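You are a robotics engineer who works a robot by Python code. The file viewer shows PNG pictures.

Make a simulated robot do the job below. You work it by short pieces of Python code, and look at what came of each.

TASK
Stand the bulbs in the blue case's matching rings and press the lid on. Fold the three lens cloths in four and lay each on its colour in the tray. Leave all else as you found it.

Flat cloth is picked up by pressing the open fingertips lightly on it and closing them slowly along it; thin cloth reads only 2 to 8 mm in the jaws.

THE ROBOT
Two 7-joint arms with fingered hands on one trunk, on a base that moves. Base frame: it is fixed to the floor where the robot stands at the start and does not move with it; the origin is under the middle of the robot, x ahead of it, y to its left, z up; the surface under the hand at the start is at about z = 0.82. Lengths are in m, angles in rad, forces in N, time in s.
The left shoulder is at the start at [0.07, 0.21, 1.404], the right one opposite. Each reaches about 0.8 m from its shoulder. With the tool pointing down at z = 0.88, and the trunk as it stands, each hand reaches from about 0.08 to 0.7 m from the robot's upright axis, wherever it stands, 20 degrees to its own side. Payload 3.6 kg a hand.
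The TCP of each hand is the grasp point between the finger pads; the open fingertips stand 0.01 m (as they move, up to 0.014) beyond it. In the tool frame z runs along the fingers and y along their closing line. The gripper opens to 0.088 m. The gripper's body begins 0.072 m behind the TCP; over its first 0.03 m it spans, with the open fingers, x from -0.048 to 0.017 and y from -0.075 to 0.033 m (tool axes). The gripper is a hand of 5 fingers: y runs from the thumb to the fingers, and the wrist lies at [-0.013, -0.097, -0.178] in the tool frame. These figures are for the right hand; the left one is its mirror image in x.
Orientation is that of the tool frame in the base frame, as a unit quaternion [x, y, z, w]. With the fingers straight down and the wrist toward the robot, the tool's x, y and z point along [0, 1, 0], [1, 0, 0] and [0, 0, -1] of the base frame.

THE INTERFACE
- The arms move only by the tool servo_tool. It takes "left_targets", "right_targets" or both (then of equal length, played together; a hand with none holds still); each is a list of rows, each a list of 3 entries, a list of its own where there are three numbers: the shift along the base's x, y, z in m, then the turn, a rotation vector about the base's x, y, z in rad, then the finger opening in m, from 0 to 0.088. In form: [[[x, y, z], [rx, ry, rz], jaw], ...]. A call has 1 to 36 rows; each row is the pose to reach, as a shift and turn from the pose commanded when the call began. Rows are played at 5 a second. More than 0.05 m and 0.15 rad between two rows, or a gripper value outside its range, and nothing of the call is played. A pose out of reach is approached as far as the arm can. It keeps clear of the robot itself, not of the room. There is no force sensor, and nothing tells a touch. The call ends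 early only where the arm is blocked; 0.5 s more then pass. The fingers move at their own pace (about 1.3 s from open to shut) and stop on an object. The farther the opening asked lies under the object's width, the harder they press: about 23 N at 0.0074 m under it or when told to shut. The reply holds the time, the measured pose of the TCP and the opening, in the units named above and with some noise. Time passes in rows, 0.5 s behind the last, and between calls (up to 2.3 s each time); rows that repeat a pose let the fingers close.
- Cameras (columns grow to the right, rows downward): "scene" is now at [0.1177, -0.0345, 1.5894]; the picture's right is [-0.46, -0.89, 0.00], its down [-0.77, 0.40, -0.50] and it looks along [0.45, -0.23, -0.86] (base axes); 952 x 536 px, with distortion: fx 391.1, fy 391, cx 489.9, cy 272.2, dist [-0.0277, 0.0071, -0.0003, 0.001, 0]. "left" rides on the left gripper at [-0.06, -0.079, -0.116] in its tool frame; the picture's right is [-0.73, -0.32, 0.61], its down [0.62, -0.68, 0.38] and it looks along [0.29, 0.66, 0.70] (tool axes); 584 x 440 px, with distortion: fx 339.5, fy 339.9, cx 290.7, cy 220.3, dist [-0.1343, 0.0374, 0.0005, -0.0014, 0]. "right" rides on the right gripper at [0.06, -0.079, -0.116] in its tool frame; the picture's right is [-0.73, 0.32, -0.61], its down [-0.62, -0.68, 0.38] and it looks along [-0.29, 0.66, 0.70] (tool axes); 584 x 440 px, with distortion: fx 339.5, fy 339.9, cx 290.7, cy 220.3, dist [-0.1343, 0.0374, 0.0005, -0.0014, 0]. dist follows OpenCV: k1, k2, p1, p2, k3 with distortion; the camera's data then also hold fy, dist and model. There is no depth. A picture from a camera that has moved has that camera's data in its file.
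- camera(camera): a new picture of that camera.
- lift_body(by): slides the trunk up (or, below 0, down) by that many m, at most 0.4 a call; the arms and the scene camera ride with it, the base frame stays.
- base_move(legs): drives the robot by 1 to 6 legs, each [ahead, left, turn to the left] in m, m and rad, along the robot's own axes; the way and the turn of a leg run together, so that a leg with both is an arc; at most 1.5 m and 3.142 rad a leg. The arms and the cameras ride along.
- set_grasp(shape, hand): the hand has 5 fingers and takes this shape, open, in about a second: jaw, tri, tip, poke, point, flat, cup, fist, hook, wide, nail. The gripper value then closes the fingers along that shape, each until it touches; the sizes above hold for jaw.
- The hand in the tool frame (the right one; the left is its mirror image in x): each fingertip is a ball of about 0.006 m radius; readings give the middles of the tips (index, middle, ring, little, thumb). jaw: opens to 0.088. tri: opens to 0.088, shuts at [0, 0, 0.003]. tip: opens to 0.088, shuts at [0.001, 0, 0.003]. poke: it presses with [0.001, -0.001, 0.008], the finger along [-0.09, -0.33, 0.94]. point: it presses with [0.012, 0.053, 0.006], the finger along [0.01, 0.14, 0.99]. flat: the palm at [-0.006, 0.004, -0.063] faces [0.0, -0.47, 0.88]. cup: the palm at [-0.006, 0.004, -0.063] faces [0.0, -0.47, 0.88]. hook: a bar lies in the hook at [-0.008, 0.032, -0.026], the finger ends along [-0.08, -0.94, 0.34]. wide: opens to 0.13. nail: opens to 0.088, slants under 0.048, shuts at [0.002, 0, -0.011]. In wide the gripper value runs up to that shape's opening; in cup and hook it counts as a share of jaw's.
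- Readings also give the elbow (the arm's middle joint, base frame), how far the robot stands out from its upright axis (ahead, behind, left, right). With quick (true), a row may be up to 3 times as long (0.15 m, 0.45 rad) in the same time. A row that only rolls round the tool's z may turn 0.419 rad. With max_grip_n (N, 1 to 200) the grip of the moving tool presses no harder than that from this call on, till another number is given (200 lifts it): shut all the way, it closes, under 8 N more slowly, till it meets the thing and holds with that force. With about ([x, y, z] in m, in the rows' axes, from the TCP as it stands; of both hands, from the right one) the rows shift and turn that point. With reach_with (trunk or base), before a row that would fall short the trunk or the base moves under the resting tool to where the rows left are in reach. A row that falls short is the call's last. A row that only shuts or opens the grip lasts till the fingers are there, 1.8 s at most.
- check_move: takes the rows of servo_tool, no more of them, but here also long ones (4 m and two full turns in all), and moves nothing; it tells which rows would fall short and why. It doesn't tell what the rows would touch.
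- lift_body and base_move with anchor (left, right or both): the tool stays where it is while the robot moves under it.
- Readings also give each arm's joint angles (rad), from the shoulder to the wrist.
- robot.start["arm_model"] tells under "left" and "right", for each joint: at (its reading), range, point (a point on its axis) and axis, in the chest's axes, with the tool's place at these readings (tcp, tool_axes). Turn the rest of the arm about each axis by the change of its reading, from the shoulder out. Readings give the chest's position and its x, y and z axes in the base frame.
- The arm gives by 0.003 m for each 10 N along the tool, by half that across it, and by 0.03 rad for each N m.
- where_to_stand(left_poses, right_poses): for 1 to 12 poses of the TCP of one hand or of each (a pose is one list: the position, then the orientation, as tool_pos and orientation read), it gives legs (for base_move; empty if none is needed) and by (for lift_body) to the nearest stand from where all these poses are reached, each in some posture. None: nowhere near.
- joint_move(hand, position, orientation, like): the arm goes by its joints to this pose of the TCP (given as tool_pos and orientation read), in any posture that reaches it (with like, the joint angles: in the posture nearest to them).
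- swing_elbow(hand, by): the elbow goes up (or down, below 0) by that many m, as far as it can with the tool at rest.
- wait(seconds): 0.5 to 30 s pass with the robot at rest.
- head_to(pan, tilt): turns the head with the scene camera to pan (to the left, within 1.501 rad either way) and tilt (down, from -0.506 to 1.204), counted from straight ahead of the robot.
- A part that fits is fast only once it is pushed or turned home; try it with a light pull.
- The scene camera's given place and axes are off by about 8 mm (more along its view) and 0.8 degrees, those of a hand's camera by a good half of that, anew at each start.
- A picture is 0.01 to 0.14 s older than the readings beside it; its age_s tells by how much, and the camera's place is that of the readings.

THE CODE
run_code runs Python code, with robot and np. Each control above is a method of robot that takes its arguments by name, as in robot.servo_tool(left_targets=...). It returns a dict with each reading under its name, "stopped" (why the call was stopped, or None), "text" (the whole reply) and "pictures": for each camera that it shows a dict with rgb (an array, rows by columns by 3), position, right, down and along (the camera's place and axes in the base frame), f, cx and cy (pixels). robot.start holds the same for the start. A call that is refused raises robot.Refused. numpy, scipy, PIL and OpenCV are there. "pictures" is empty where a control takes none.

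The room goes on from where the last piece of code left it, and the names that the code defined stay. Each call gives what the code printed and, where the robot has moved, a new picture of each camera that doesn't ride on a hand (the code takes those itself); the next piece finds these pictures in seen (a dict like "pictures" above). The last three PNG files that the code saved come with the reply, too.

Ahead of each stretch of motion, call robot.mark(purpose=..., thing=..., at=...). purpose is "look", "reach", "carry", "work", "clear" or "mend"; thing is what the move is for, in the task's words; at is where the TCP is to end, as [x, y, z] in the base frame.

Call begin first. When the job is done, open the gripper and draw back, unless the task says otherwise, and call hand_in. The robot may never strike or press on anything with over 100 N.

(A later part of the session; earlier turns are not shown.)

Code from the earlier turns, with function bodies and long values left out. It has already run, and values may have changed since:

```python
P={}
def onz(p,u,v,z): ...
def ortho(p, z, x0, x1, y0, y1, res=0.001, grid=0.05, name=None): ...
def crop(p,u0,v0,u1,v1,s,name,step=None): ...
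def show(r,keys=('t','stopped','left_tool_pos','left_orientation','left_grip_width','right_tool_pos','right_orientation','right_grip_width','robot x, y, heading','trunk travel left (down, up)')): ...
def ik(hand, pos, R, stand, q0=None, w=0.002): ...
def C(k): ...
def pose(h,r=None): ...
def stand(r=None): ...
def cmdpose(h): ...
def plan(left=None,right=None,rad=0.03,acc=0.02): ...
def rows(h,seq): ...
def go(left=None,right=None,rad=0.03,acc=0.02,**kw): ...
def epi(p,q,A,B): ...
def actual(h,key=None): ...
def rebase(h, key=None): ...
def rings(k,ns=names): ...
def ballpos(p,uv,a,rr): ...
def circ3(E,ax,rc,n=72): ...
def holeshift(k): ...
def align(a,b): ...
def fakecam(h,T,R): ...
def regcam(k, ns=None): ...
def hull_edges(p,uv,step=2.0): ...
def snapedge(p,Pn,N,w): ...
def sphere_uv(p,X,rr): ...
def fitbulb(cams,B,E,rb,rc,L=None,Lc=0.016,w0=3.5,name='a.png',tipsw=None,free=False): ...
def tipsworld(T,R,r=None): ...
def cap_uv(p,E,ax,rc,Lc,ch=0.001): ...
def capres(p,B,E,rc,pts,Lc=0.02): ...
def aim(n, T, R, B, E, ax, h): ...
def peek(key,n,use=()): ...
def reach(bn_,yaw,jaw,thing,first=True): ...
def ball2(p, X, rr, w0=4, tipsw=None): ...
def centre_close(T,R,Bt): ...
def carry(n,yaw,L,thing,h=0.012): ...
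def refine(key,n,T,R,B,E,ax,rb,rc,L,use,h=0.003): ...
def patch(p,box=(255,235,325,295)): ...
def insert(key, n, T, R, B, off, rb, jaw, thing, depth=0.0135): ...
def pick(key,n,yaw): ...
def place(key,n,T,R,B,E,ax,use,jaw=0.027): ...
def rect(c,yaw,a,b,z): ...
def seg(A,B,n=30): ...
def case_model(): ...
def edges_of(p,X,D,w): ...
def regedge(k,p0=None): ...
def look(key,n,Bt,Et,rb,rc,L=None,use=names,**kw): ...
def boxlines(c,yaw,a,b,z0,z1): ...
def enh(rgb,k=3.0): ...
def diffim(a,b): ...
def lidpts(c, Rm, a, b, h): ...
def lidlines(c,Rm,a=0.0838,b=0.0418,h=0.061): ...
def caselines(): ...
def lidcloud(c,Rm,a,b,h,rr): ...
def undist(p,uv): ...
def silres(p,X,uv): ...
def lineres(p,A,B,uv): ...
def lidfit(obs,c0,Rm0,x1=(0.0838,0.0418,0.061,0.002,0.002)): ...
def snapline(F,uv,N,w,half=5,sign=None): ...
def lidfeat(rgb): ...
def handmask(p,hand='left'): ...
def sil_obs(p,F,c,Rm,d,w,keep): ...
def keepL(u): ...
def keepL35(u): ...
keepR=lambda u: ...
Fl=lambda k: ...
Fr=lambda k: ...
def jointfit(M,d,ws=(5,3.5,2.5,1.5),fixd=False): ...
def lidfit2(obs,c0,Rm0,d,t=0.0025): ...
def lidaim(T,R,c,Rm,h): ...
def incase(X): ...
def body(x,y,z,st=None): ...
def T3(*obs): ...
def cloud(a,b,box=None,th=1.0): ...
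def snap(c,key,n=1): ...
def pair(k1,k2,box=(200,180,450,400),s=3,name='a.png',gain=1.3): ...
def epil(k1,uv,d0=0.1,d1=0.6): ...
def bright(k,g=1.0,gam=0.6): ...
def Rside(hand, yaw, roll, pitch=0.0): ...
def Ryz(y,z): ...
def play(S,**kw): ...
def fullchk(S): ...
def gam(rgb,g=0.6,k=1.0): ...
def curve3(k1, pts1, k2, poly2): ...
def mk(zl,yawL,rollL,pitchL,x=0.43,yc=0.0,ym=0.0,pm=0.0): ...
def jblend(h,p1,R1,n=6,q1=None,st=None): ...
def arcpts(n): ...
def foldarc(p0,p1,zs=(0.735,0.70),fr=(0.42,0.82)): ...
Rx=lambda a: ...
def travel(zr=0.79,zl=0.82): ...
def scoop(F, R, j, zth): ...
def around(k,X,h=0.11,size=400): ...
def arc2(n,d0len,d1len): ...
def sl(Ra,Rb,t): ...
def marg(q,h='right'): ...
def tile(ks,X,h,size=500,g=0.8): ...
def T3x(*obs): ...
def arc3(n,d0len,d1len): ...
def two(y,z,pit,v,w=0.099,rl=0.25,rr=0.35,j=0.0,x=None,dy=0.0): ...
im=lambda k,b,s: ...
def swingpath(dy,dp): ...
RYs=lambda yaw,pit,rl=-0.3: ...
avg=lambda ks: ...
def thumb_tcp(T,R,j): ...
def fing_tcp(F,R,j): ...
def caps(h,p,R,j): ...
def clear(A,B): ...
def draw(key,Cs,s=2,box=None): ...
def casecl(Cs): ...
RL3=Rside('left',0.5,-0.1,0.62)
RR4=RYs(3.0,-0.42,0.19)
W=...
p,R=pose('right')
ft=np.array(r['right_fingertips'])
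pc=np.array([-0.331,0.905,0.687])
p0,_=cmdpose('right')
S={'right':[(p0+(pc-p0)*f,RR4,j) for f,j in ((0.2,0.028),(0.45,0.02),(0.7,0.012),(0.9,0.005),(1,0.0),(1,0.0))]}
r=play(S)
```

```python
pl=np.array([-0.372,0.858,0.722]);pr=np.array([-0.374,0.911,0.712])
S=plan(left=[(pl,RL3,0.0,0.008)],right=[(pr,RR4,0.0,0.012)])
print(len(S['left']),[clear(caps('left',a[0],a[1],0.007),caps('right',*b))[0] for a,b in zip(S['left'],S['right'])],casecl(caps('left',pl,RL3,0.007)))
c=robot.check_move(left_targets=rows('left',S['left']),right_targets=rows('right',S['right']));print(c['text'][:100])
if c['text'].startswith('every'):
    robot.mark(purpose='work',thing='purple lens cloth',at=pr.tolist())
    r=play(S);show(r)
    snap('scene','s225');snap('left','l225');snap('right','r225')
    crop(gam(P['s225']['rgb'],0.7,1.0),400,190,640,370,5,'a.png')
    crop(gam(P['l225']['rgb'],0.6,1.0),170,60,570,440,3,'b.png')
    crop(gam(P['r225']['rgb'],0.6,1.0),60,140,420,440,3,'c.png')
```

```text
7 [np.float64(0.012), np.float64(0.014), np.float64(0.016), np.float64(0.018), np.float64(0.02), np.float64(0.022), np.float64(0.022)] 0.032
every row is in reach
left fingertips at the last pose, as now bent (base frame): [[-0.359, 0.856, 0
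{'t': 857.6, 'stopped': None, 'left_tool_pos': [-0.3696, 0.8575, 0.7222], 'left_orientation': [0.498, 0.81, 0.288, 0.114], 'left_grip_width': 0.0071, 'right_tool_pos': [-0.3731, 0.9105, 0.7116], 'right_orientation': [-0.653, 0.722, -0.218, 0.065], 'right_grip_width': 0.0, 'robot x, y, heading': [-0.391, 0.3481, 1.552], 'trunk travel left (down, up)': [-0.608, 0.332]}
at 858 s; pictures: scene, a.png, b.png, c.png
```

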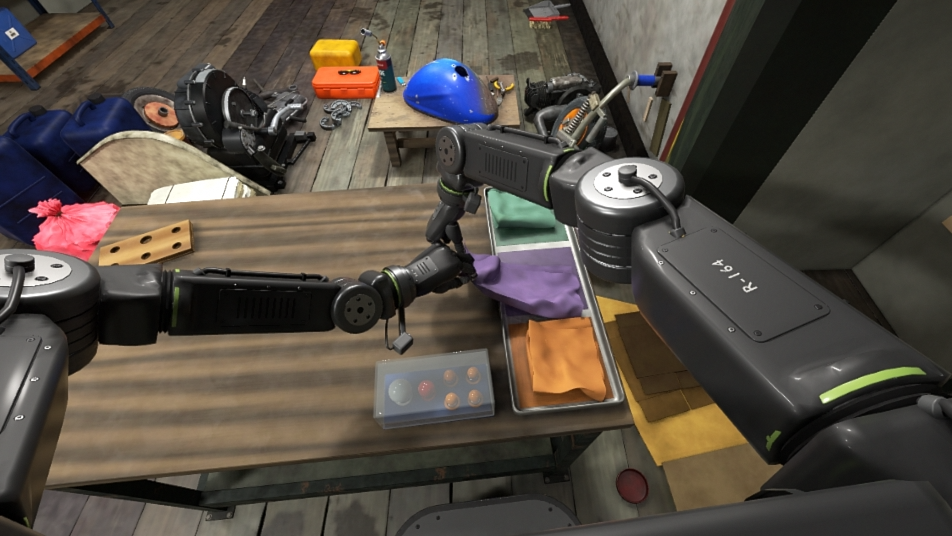

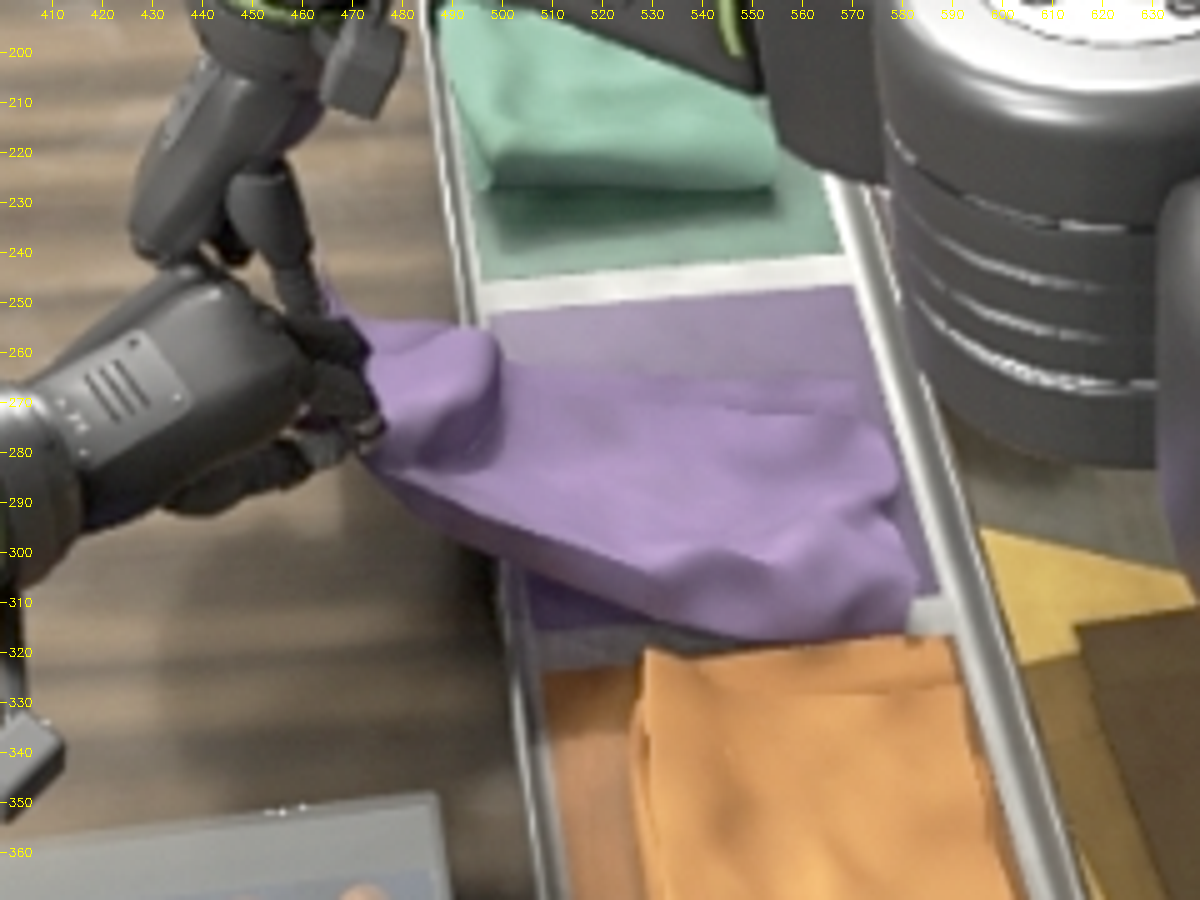

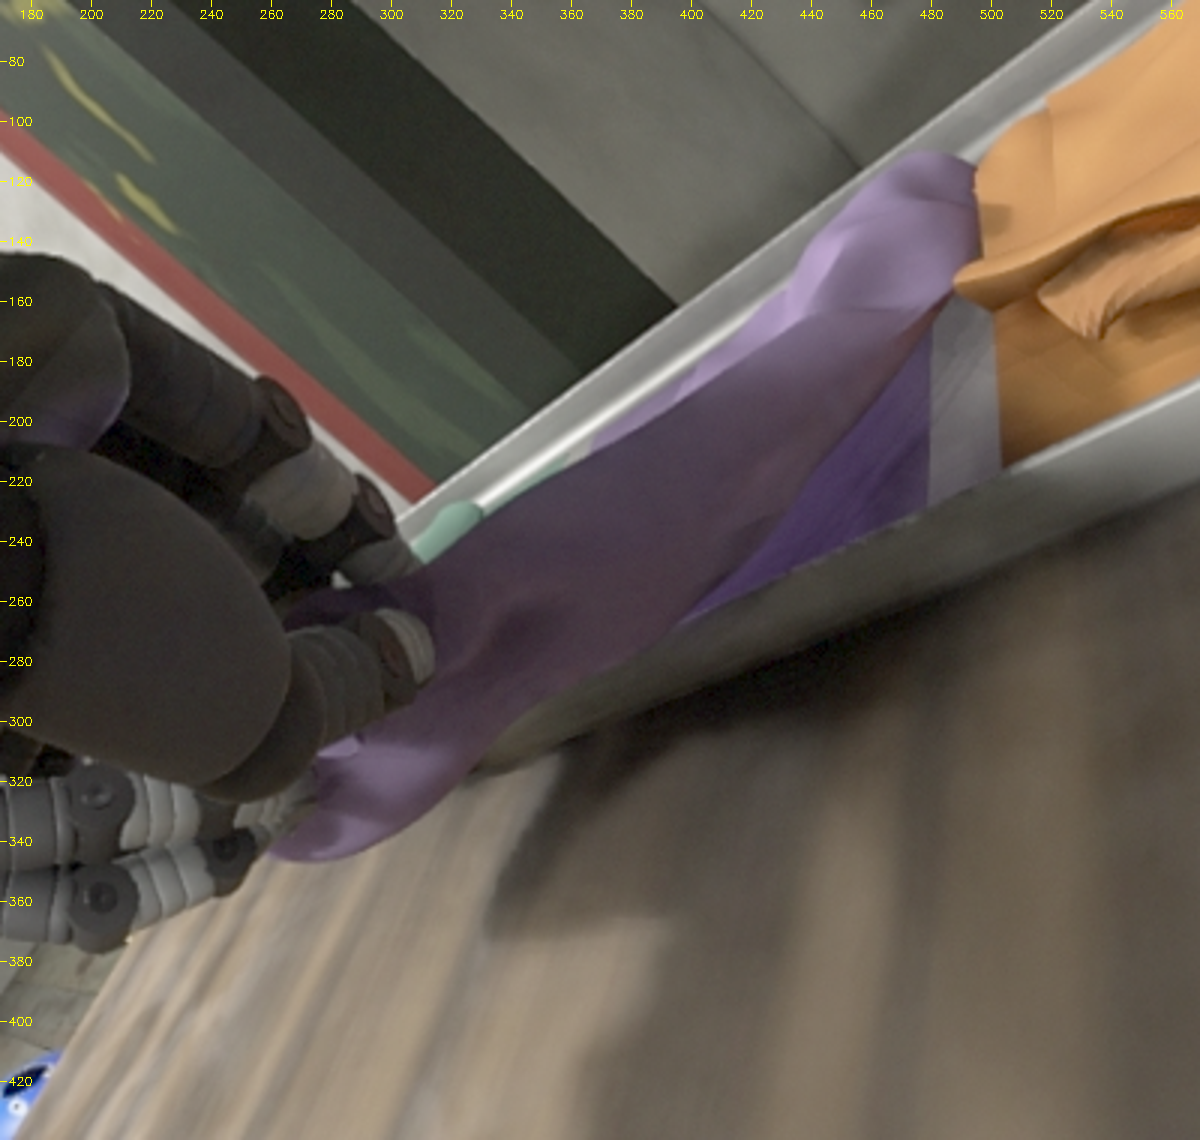

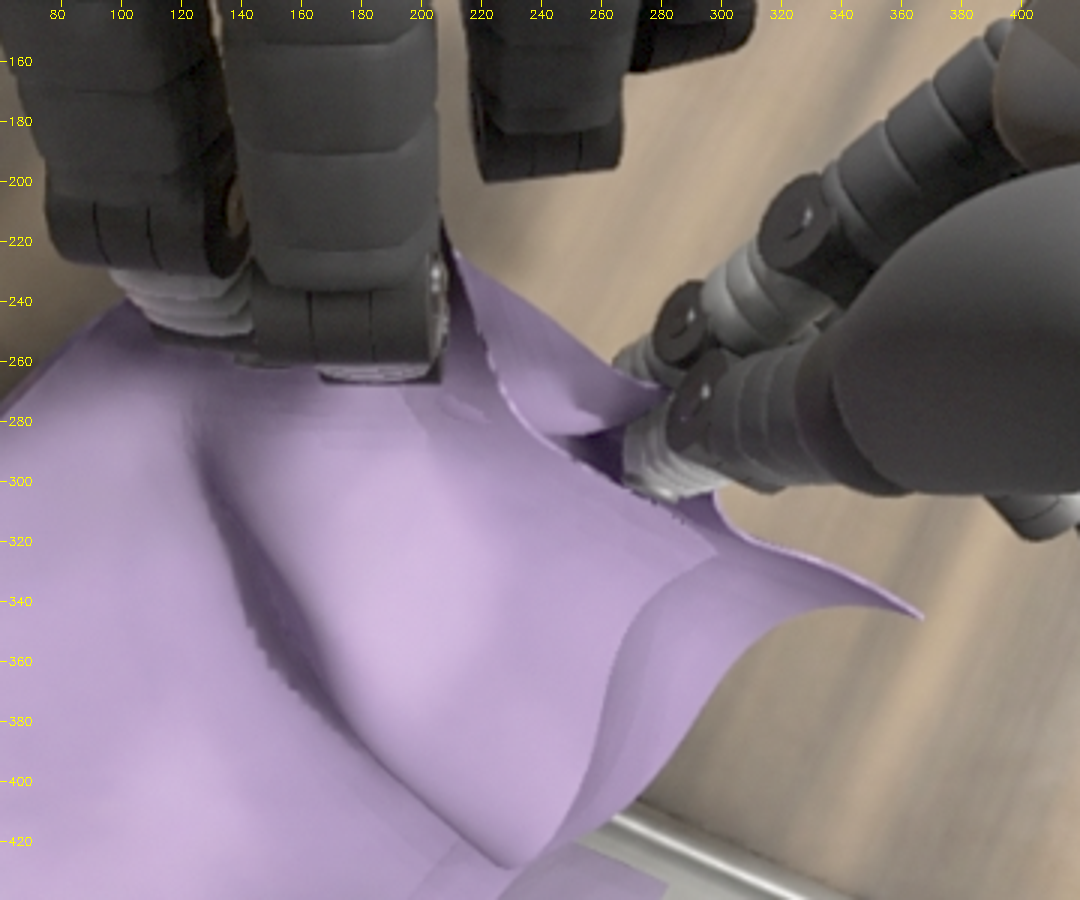

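```python
ortho(C('s225') if 'rgb' in C('s225') else P['s225'],0.655,-0.42,-0.10,0.74,1.0,0.0003,0.02,'a.png')
for n,(u,v) in {'far B':(570,266),'far A':(567,272),'mid':(579,283),'notch':(575,290),'near':(583,305),'near2':(580,316),'crease':(550,317),'crease2':(525,308),'far mid':(505,263),'field fr':(570,246.5),'field nr':(587,308.5),'field nl':(507,315.5),'field fl':(498,252)}.items():
    print(n,onz(C('s225'),u,v,0.65).round(3),onz(C('s225'),u,v,0.665).round(3))
for n,(u,v) in {'A':(299,324),'B':(367,345)}.items():
    print(n,[onz(C('r225'),u,v,z).round(3) for z in (0.69,0.70,0.71,0.72)])
print(T3(('r225',367,345),('s225',463.5,243)))
crop(gam(P['s225']['rgb'],0.8,1.0),520,245,610,330,12,'b.png')
```

```text
far B [-0.162  0.908  0.65 ] [-0.168  0.898  0.665]
far A [-0.172  0.895  0.65 ] [-0.177  0.885  0.665]
mid [-0.156  0.867  0.65 ] [-0.161  0.858  0.665]
notch [-0.167  0.853  0.65 ] [-0.172  0.844  0.665]
near [-0.161  0.819  0.65 ] [-0.166  0.811  0.665]
near2 [-0.173  0.797  0.65 ] [-0.178  0.79   0.665]
crease [-0.226  0.803  0.65 ] [-0.23   0.795  0.665]
crease2 [-0.267  0.827  0.65 ] [-0.27   0.818  0.665]
far mid [-0.287  0.933  0.65 ] [-0.29   0.922  0.665]
field fr [-0.15   0.956  0.65 ] [-0.156  0.945  0.665]
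field nr [-0.156  0.811  0.65 ] [-0.161  0.803  0.665]
field nl [-0.302  0.816  0.65 ] [-0.304  0.808  0.665]
field fl [-0.297  0.962  0.65 ] [-0.299  0.95   0.665]
A [array([-0.358,  0.929,  0.69 ]), array([-0.357,  0.925,  0.7  ]), array([-0.357,  0.922,  0.71 ]), array([-0.356,  0.918,  0.72 ])]
B [array([-0.363,  0.967,  0.69 ]), array([-0.362,  0.961,  0.7  ]), array([-0.362,  0.955,  0.71 ]), array([-0.361,  0.949,  0.72 ])]
(array([-0.3644,  0.978 ,  0.67  ]), np.float64(0.6))
at 858 s; pictures: a.png, b.png
```

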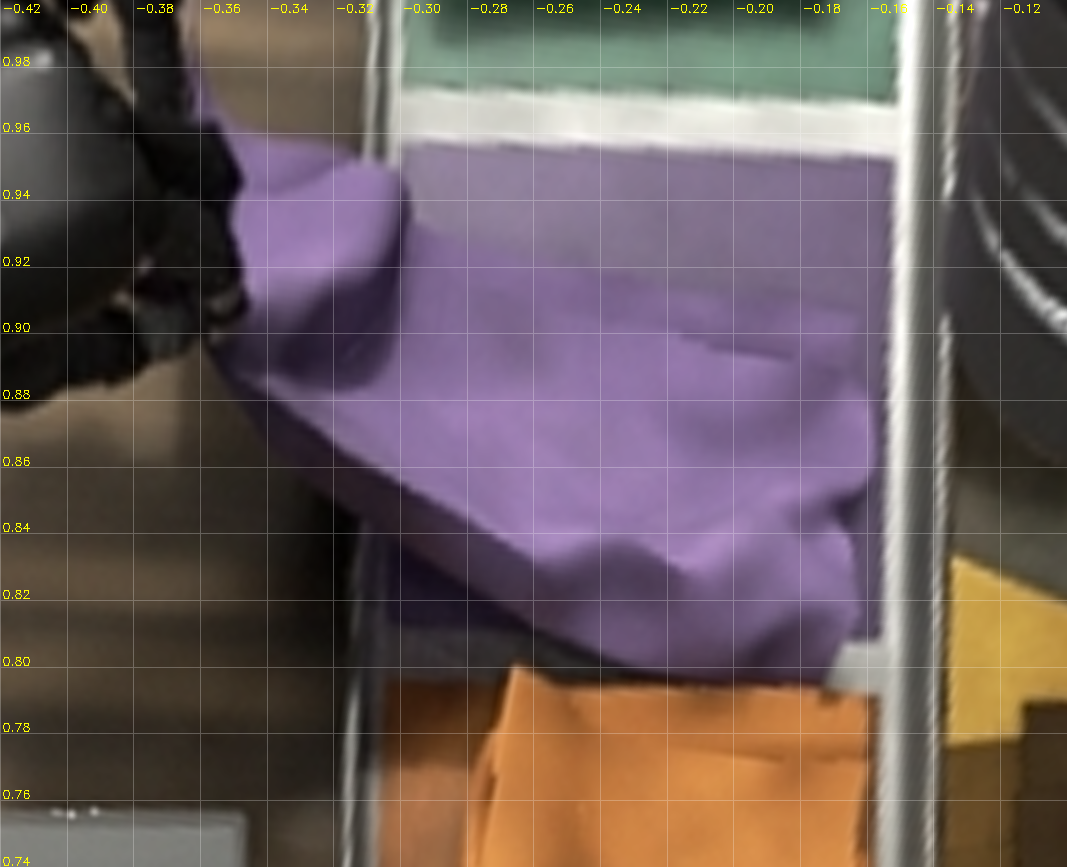

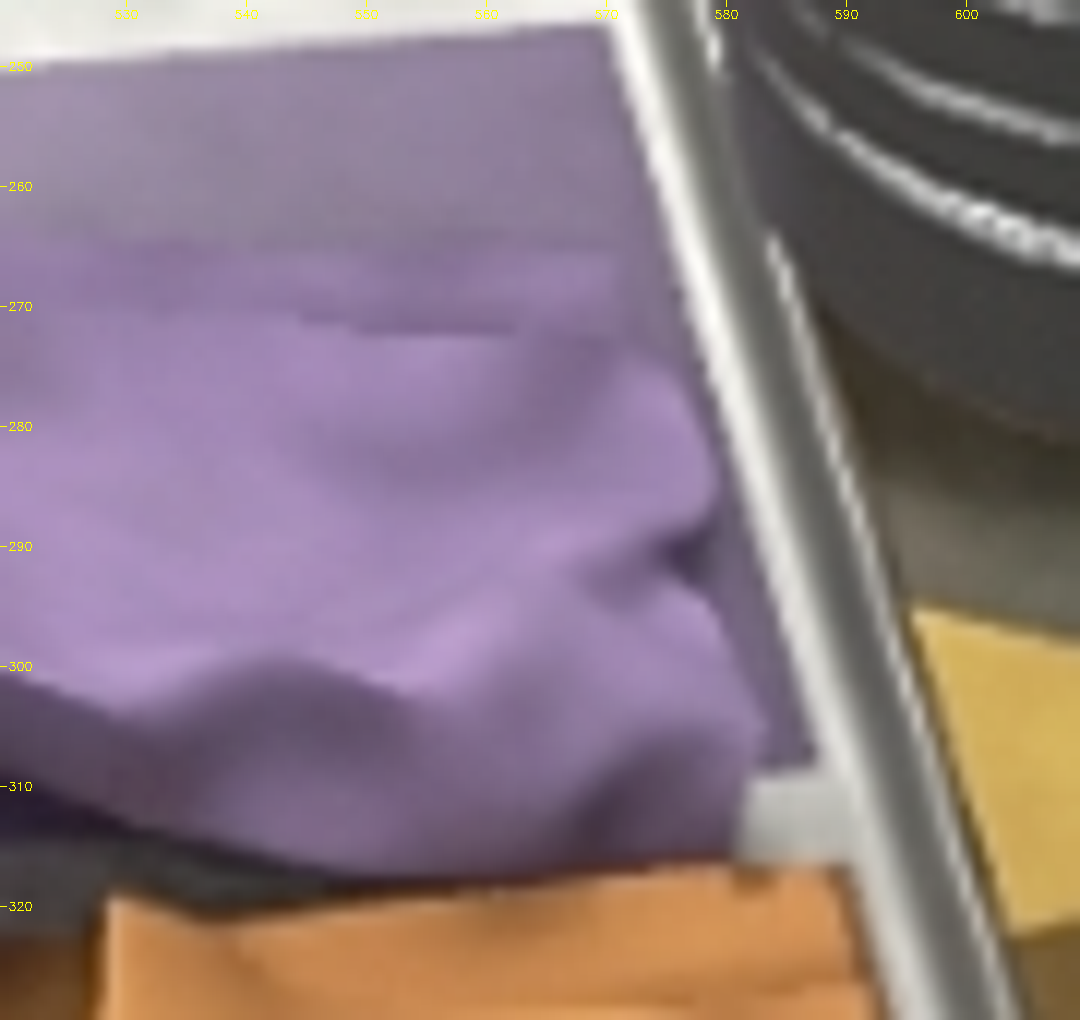

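```python
pl=np.array([-0.368,0.876,0.724]);pr=np.array([-0.394,0.931,0.716])
S=plan(left=[(pl,RL3,0.0,0.008)],right=[(pr,RR4,0.0,0.008)])
print(len(S['left']),[clear(caps('left',a[0],a[1],0.007),caps('right',*b))[0] for a,b in zip(S['left'],S['right'])],casecl(caps('left',pl,RL3,0.007)))
q,e,_=ik('right',pr,RR4,stand(),np.array(r['right_joint angles']));print(q.round(2),e,marg(q))
c=robot.check_move(left_targets=rows('left',S['left']),right_targets=rows('right',S['right']));print(c['text'][:100])
if c['text'].startswith('every') and min(clear(caps('left',a[0],a[1],0.007),caps('right',*b))[0] for a,b in zip(S['left'],S['right']))>0.003:
    robot.mark(purpose='work',thing='purple lens cloth',at=pr.tolist())
    r=play(S);show(r)
    snap('scene','s226');snap('left','l226');snap('right','r226')
    ortho(P['s226'],0.655,-0.42,-0.10,0.74,1.0,0.0003,0.02,'a.png')
    crop(gam(P['l226']['rgb'],0.6,1.0),170,60,570,440,3,'b.png')
    crop(gam(P['r226']['rgb'],0.6,1.0),60,140,420,440,3,'c.png')
```

```text
4 [np.float64(0.02), np.float64(0.018), np.float64(0.016), np.float64(0.014)] 0.038
[ 1.28 -0.23 -1.52  0.2   1.69 -1.33 -1.05] 0.011011427247310981 0.09
right hand would fall short: row 2, 3, 4 (row 2: the arm is stretched; short by 0.004 m and 0.0 rad;
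at 858 s; pictures: scene
```

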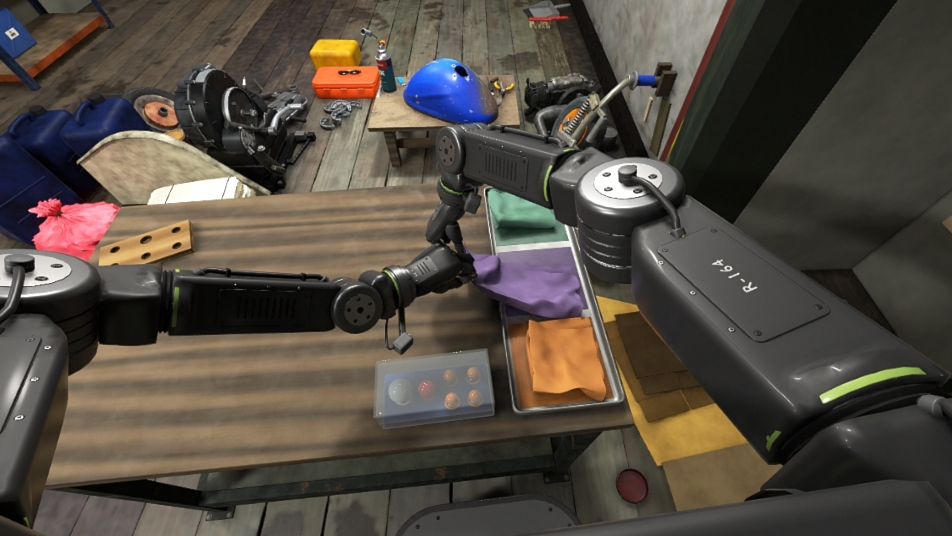

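```python
st=stand();qL=np.array(r['left_joint angles']);qR=np.array(r['right_joint angles'])
LC={}
for k in [(0.5,-0.1,0.62),(0.45,-0.22,0.62),(0.3,-0.25,0.62),(0.2,-0.3,0.5),(0.4,-0.3,0.5)]:
    R=Rside('left',*k);q,e,el=ik('left',pl,R,st,qL);A=caps('left',pl,R,0.007);LC[k]=A;print(k,round(e,4),marg(q,'left'),casecl(A))
for k in [(3.0,-0.42,0.05),(3.0,-0.3,0.1),(3.0,-0.2,0.1),(3.0,-0.2,0.19),(3.0,-0.1,0.15),(3.15,-0.2,0.1),(3.0,0,0.1)]:
    R=RYs(*k);q,e,_=ik('right',pr,R,st,qR);B=caps('right',pr,R,0)
    print(k,round(e,4),marg(q),q[3].round(2),[float(clear(A,B)[0]) for A in LC.values()])
```

```text
(0.5, -0.1, 0.62) 0.0 0.9 0.038
(0.45, -0.22, 0.62) 0.0001 0.9 0.03
(0.3, -0.25, 0.62) 0.0 0.99 0.033
(0.2, -0.3, 0.5) 0.0 0.98 0.048
(0.4, -0.3, 0.5) 0.0 0.55 0.04
(3.0, -0.42, 0.05) 0.0001 0.23 0.55 [0.006, 0.007, 0.006, 0.006, 0.007]
(3.0, -0.3, 0.1) 0.0001 0.25 0.57 [0.01, 0.011, 0.009, 0.007, 0.009]
(3.0, -0.2, 0.1) 0.0 0.3 0.68 [0.012, 0.012, 0.009, 0.007, 0.01]
(3.0, -0.2, 0.19) 0.0003 0.16 0.34 [0.017, 0.018, 0.015, 0.013, 0.015]
(3.0, -0.1, 0.15) 0.0 0.29 0.63 [0.017, 0.017, 0.014, 0.01, 0.014]
(3.15, -0.2, 0.1) 0.0001 0.22 0.52 [0.015, 0.016, 0.013, 0.011, 0.013]
(3.0, 0, 0.1) 0.0 0.38 0.8 [0.018, 0.018, 0.014, 0.009, 0.013]
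at 858 s; pictures: none, as the robot has not moved
```

```python
RR5=RYs(3.0,-0.2,0.12)
S=plan(left=[(pl,RL3,0.0,0.008)],right=[(pr,RR5,0.0,0.008)])
cl=[clear(caps('left',a[0],a[1],0.007),caps('right',*b))[0] for a,b in zip(S['left'],S['right'])];print(cl)
c=robot.check_move(left_targets=rows('left',S['left']),right_targets=rows('right',S['right']));print(c['text'][:100])
if c['text'].startswith('every') and min(cl)>0.003:
    robot.mark(purpose='work',thing='purple lens cloth',at=pr.tolist())
    r=play(S);show(r)
    snap('scene','s226');snap('left','l226');snap('right','r226')
    ortho(P['s226'],0.655,-0.42,-0.10,0.74,1.0,0.0003,0.02,'a.png')
    crop(gam(P['l226']['rgb'],0.6,1.0),170,60,570,440,3,'b.png')
    crop(gam(P['r226']['rgb'],0.6,1.0),60,140,420,440,3,'c.png')
```

```text
[np.float64(0.022), np.float64(0.022), np.float64(0.021), np.float64(0.02), np.float64(0.019), np.float64(0.018), np.float64(0.017), np.float64(0.016), np.float64(0.015), np.float64(0.014), np.float64(0.013)]
every row is in reach
left fingertips at the last pose, as now bent (base frame): [[-0.355, 0.874, 0
{'t': 860.5, 'stopped': None, 'left_tool_pos': [-0.3666, 0.8762, 0.7228], 'left_orientation': [0.499, 0.81, 0.287, 0.114], 'left_grip_width': 0.0071, 'right_tool_pos': [-0.3936, 0.931, 0.7144], 'right_orientation': [-0.655, 0.746, -0.116, 0.018], 'right_grip_width': 0.0, 'robot x, y, heading': [-0.391, 0.3481, 1.552], 'trunk travel left (down, up)': [-0.608, 0.332]}
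at 861 s; pictures: scene, a.png, b.png, c.png
```

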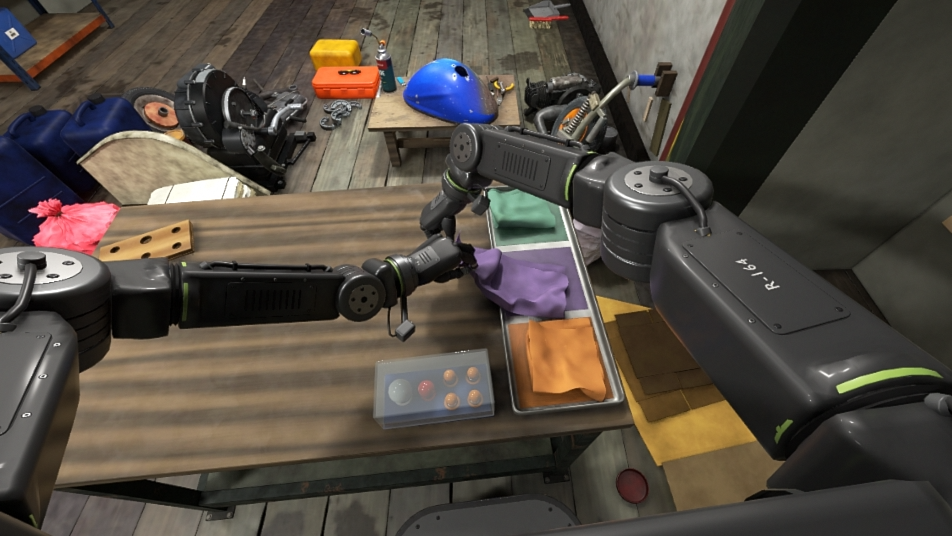

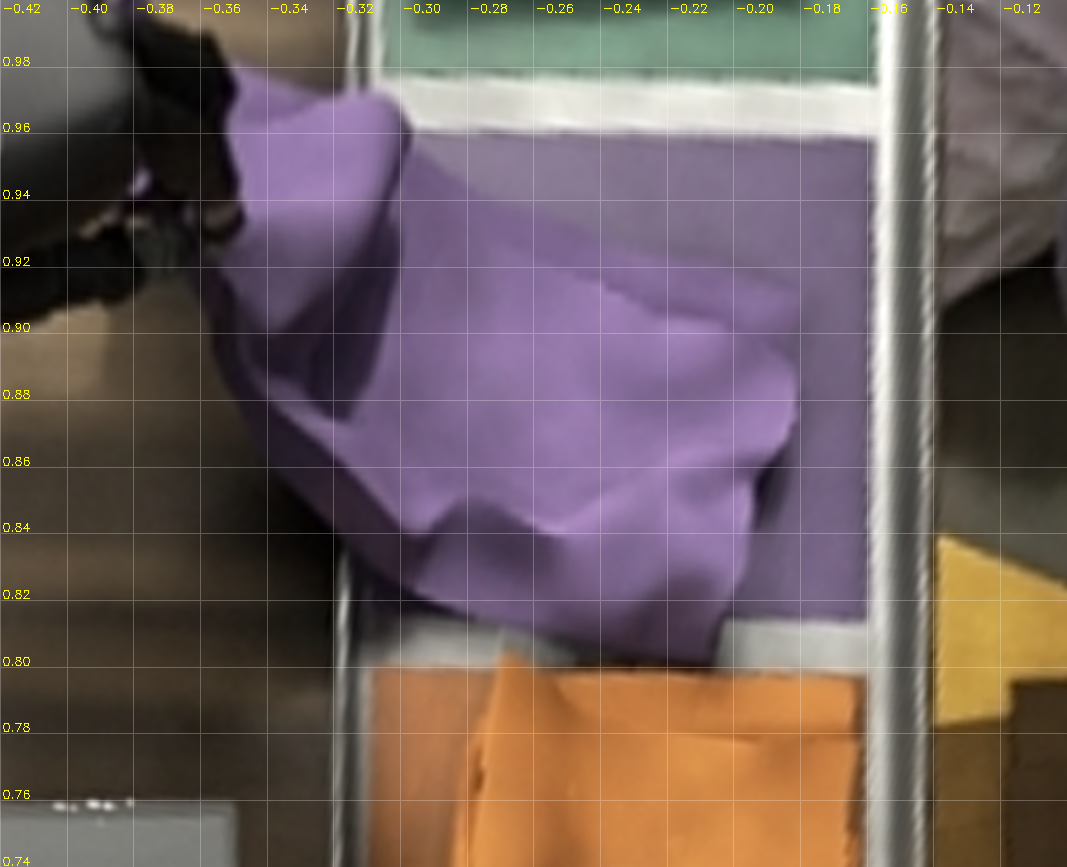

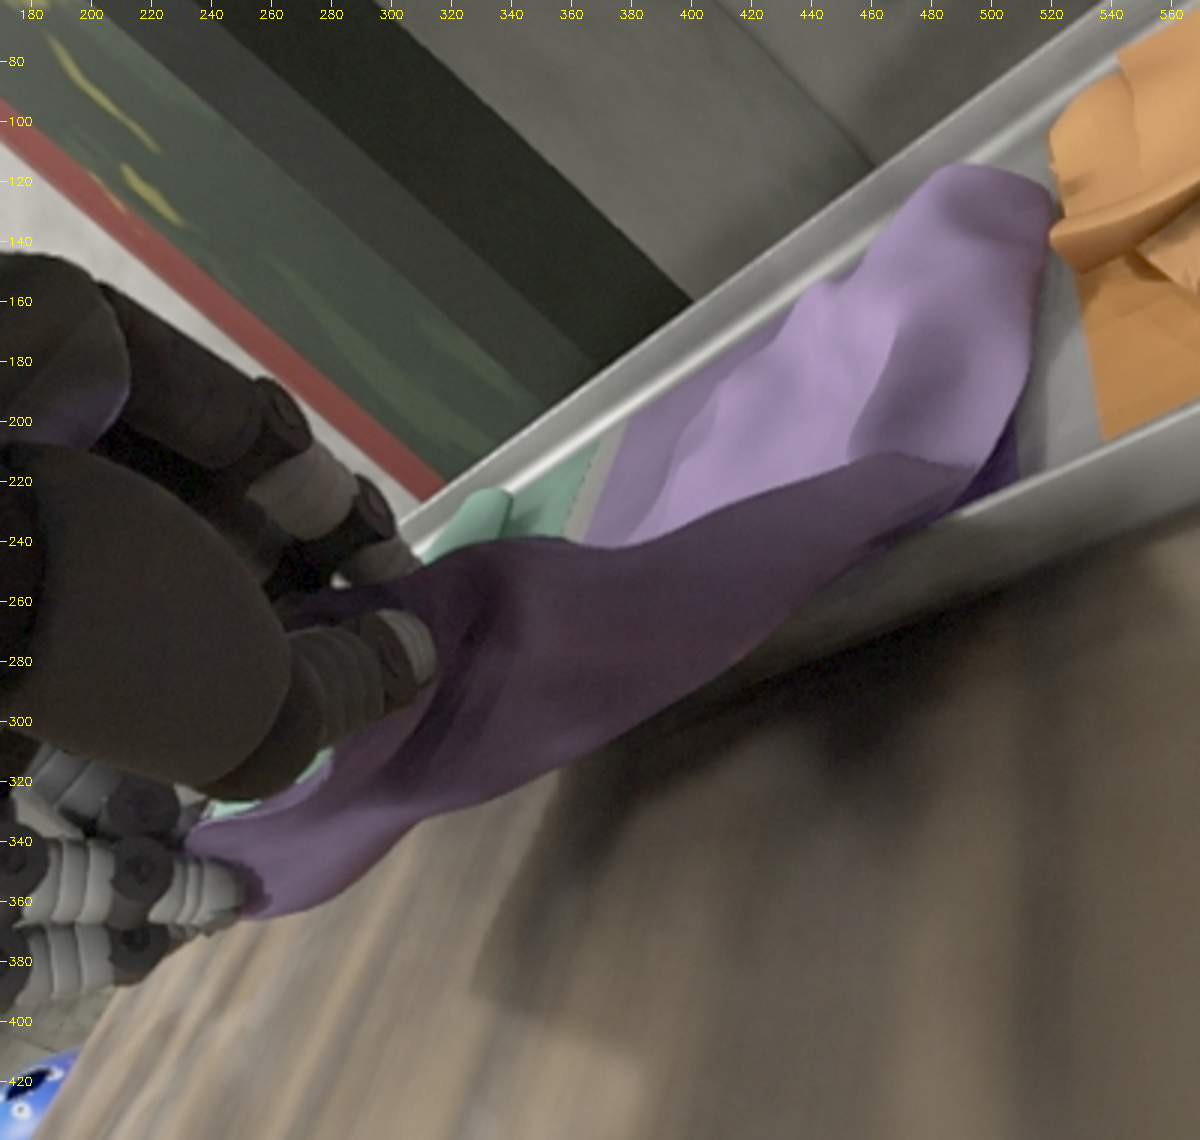

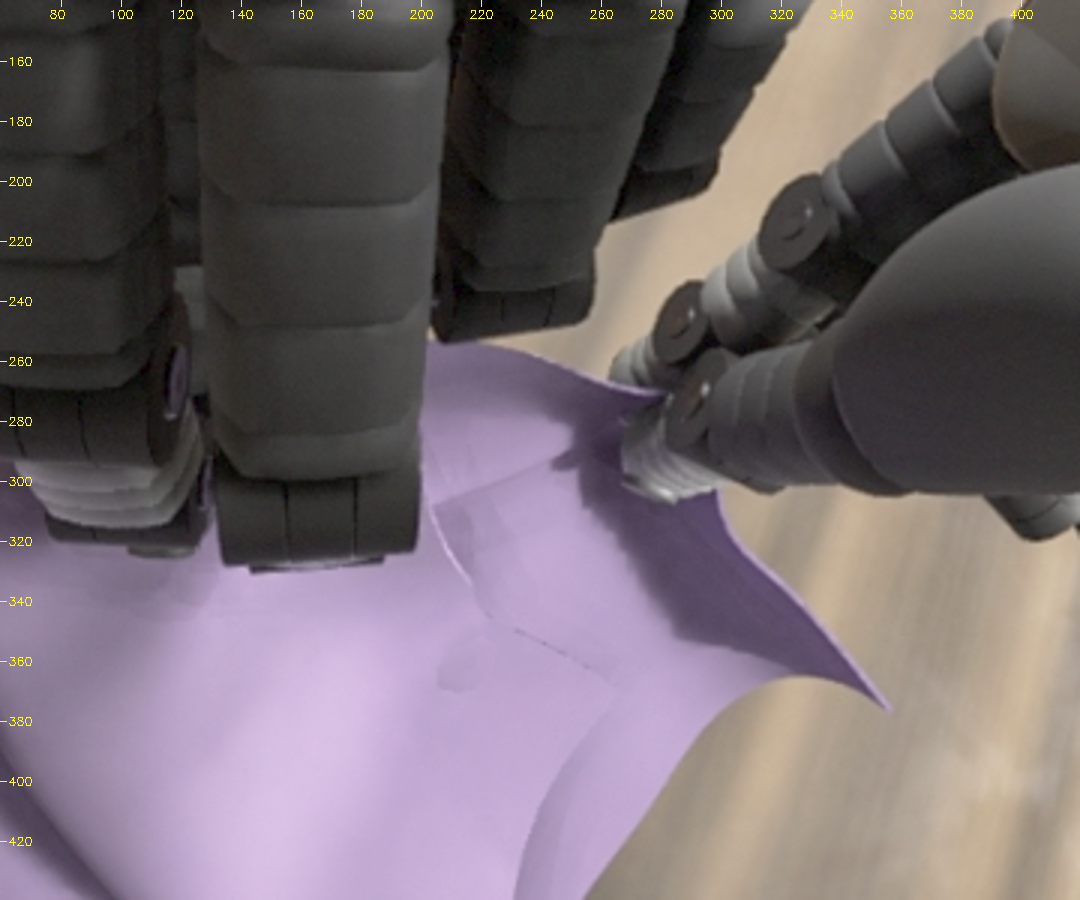

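```python
st=stand();qL=np.array(r['left_joint angles']);qR=np.array(r['right_joint angles'])
print('A corner',[onz(C('r226'),265,368,z).round(3) for z in (0.69,0.70,0.71)],'A edge',[onz(C('r226'),215,333,z).round(3) for z in (0.70,0.71)])
LC={}
for k,p in [((0.5,-0.1,0.62),(-0.367,0.872,0.724)),((0.7,-0.1,0.62),(-0.375,0.872,0.728)),((0.75,-0.1,0.75),(-0.375,0.872,0.728)),((0.85,-0.05,0.7),(-0.375,0.872,0.728))]:
    p=np.array(p);R=Rside('left',*k);q,e,el=ik('left',p,R,st,qL);A=caps('left',p,R,0.007);LC[k]=A;print(k,round(e,4),marg(q,'left'),casecl(A))
for k in [(3.0,-0.45,0.12),(3.0,-0.6,0.12),(3.0,-0.6,0.2),(3.15,-0.6,0.1),(2.8,-0.6,0.2),(2.6,-0.6,0.25)]:
  for F,j in [((-0.38,0.922,0.70),0),((-0.365,0.922,0.70),0.035),((-0.355,0.92,0.705),0.035)]:
    R=RYs(*k);p=fing_tcp(F,R,j);q,e,_=ik('right',p,R,st,qR);B=caps('right',p,R,j)
    print(k,F,round(e,4),marg(q),q[3].round(2),[float(clear(A,B)[0]) for A in LC.values()])
```

```text
A corner [array([-0.356,  0.943,  0.69 ]), array([-0.355,  0.939,  0.7  ]), array([-0.354,  0.935,  0.71 ])] A edge [array([-0.36 ,  0.913,  0.7  ]), array([-0.359,  0.911,  0.71 ])]
(0.5, -0.1, 0.62) 0.0 0.88 0.037
(0.7, -0.1, 0.62) 0.0 0.44 0.038
(0.75, -0.1, 0.75) 0.0 0.69 0.021
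(0.85, -0.05, 0.7) 0.0 0.45 0.031
(3.0, -0.45, 0.12) (-0.38, 0.922, 0.7) 0.0001 0.16 0.46 [0.01, 0.02, 0.021, 0.021]
(3.0, -0.45, 0.12) (-0.365, 0.922, 0.7) 0.0 0.2 0.68 [0.011, 0.016, 0.022, 0.023]
(3.0, -0.45, 0.12) (-0.355, 0.92, 0.705) 0.0 0.21 0.75 [0.008, 0.017, 0.021, 0.021]
(3.0, -0.6, 0.12) (-0.38, 0.922, 0.7) 0.0061 0.07 0.21 [0.006, 0.016, 0.022, 0.022]
(3.0, -0.6, 0.12) (-0.365, 0.922, 0.7) 0.0002 0.08 0.44 [0.013, 0.015, 0.021, 0.021]
(3.0, -0.6, 0.12) (-0.355, 0.92, 0.705) 0.0001 0.11 0.57 [0.009, 0.015, 0.021, 0.022]
(3.0, -0.6, 0.2) (-0.38, 0.922, 0.7) 0.0164 0.03 0.2 [0.012, 0.022, 0.025, 0.025]
(3.0, -0.6, 0.2) (-0.365, 0.922, 0.7) 0.008 0.0 0.2 [0.019, 0.021, 0.027, 0.027]
(3.0, -0.6, 0.2) (-0.355, 0.92, 0.705) 0.0038 0.0 0.22 [0.014, 0.02, 0.023, 0.023]
(3.15, -0.6, 0.1) (-0.38, 0.922, 0.7) 0.0035 0.06 0.21 [0.005, 0.015, 0.02, 0.02]
(3.15, -0.6, 0.1) (-0.365, 0.922, 0.7) 0.0001 0.1 0.5 [0.007, 0.008, 0.013, 0.014]
(3.15, -0.6, 0.1) (-0.355, 0.92, 0.705) 0.0001 0.12 0.61 [0.003, 0.007, 0.014, 0.015]
(2.8, -0.6, 0.2) (-0.38, 0.922, 0.7) 0.0143 0.05 0.2 [0.012, 0.023, 0.024, 0.023]
(2.8, -0.6, 0.2) (-0.365, 0.922, 0.7) 0.0045 0.01 0.21 [0.024, 0.029, 0.031, 0.03]
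(2.8, -0.6, 0.2) (-0.355, 0.92, 0.705) 0.0007 0.01 0.28 [0.021, 0.026, 0.027, 0.026]
(2.6, -0.6, 0.25) (-0.38, 0.922, 0.7) 0.016 0.06 0.2 [0.015, 0.023, 0.024, 0.023]
(2.6, -0.6, 0.25) (-0.365, 0.922, 0.7) 0.0052 0.01 0.21 [0.025, 0.031, 0.032, 0.031]
(2.6, -0.6, 0.25) (-0.355, 0.92, 0.705) 0.0013 0.0 0.24 [0.024, 0.028, 0.029, 0.028]
at 861 s; pictures: none, as the robot has not moved
```

```python
pl=np.array([-0.387,0.874,0.729]);RL4=Rside('left',0.8,-0.07,0.7);pr=np.array([-0.384,0.924,0.706]);RR6=RYs(3.0,-0.45,0.02)
q,e,_=ik('right',pr,RR6,st,qR);print(e,marg(q),q.round(2));q,e,_=ik('left',pl,RL4,st,qL);print(e,marg(q,'left'),casecl(caps('left',pl,RL4,0.007)))
S=plan(left=[(pl,RL4,0.0,0.008)],right=[(pr,RR6,0.0,0.008)])
cl=[float(clear(caps('left',a[0],a[1],0.007),caps('right',*b))[0]) for a,b in zip(S['left'],S['right'])];print(cl)
c=robot.check_move(left_targets=rows('left',S['left']),right_targets=rows('right',S['right']));print(c['text'][:100])
if c['text'].startswith('every') and min(cl)>0.003:
    robot.mark(purpose='work',thing='purple lens cloth',at=pl.tolist())
    r=play(S);show(r)
    snap('scene','s227');snap('left','l227');snap('right','r227')
    ortho(P['s227'],0.655,-0.42,-0.10,0.74,1.0,0.0003,0.02,'a.png')
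    crop(gam(P['l227']['rgb'],0.6,1.0),170,60,570,440,3,'b.png')
    crop(gam(P['r227']['rgb'],0.6,1.0),60,140,420,440,3,'c.png')
```

```text
3.823915060382456e-05 0.27 [ 1.32 -0.02 -1.74  0.7   1.69 -1.14 -0.76]
2.812890680835175e-05 0.53 0.031
[0.014, 0.015, 0.016, 0.017, 0.018, 0.019, 0.02, 0.019, 0.018, 0.017, 0.016, 0.015, 0.015, 0.014]
every row is in reach
left fingertips at the last pose, as now bent (base frame): [[-0.374, 0.875, 0
{'t': 863.7, 'stopped': None, 'left_tool_pos': [-0.3847, 0.8751, 0.7282], 'left_orientation': [0.366, 0.865, 0.329, 0.098], 'left_grip_width': 0.007, 'right_tool_pos': [-0.3829, 0.9242, 0.7065], 'right_orientation': [-0.641, 0.734, -0.176, 0.139], 'right_grip_width': 0.0, 'robot x, y, heading': [-0.391, 0.3481, 1.552], 'trunk travel left (down, up)': [-0.608, 0.332]}
at 864 s; pictures: scene, a.png, b.png, c.png
```

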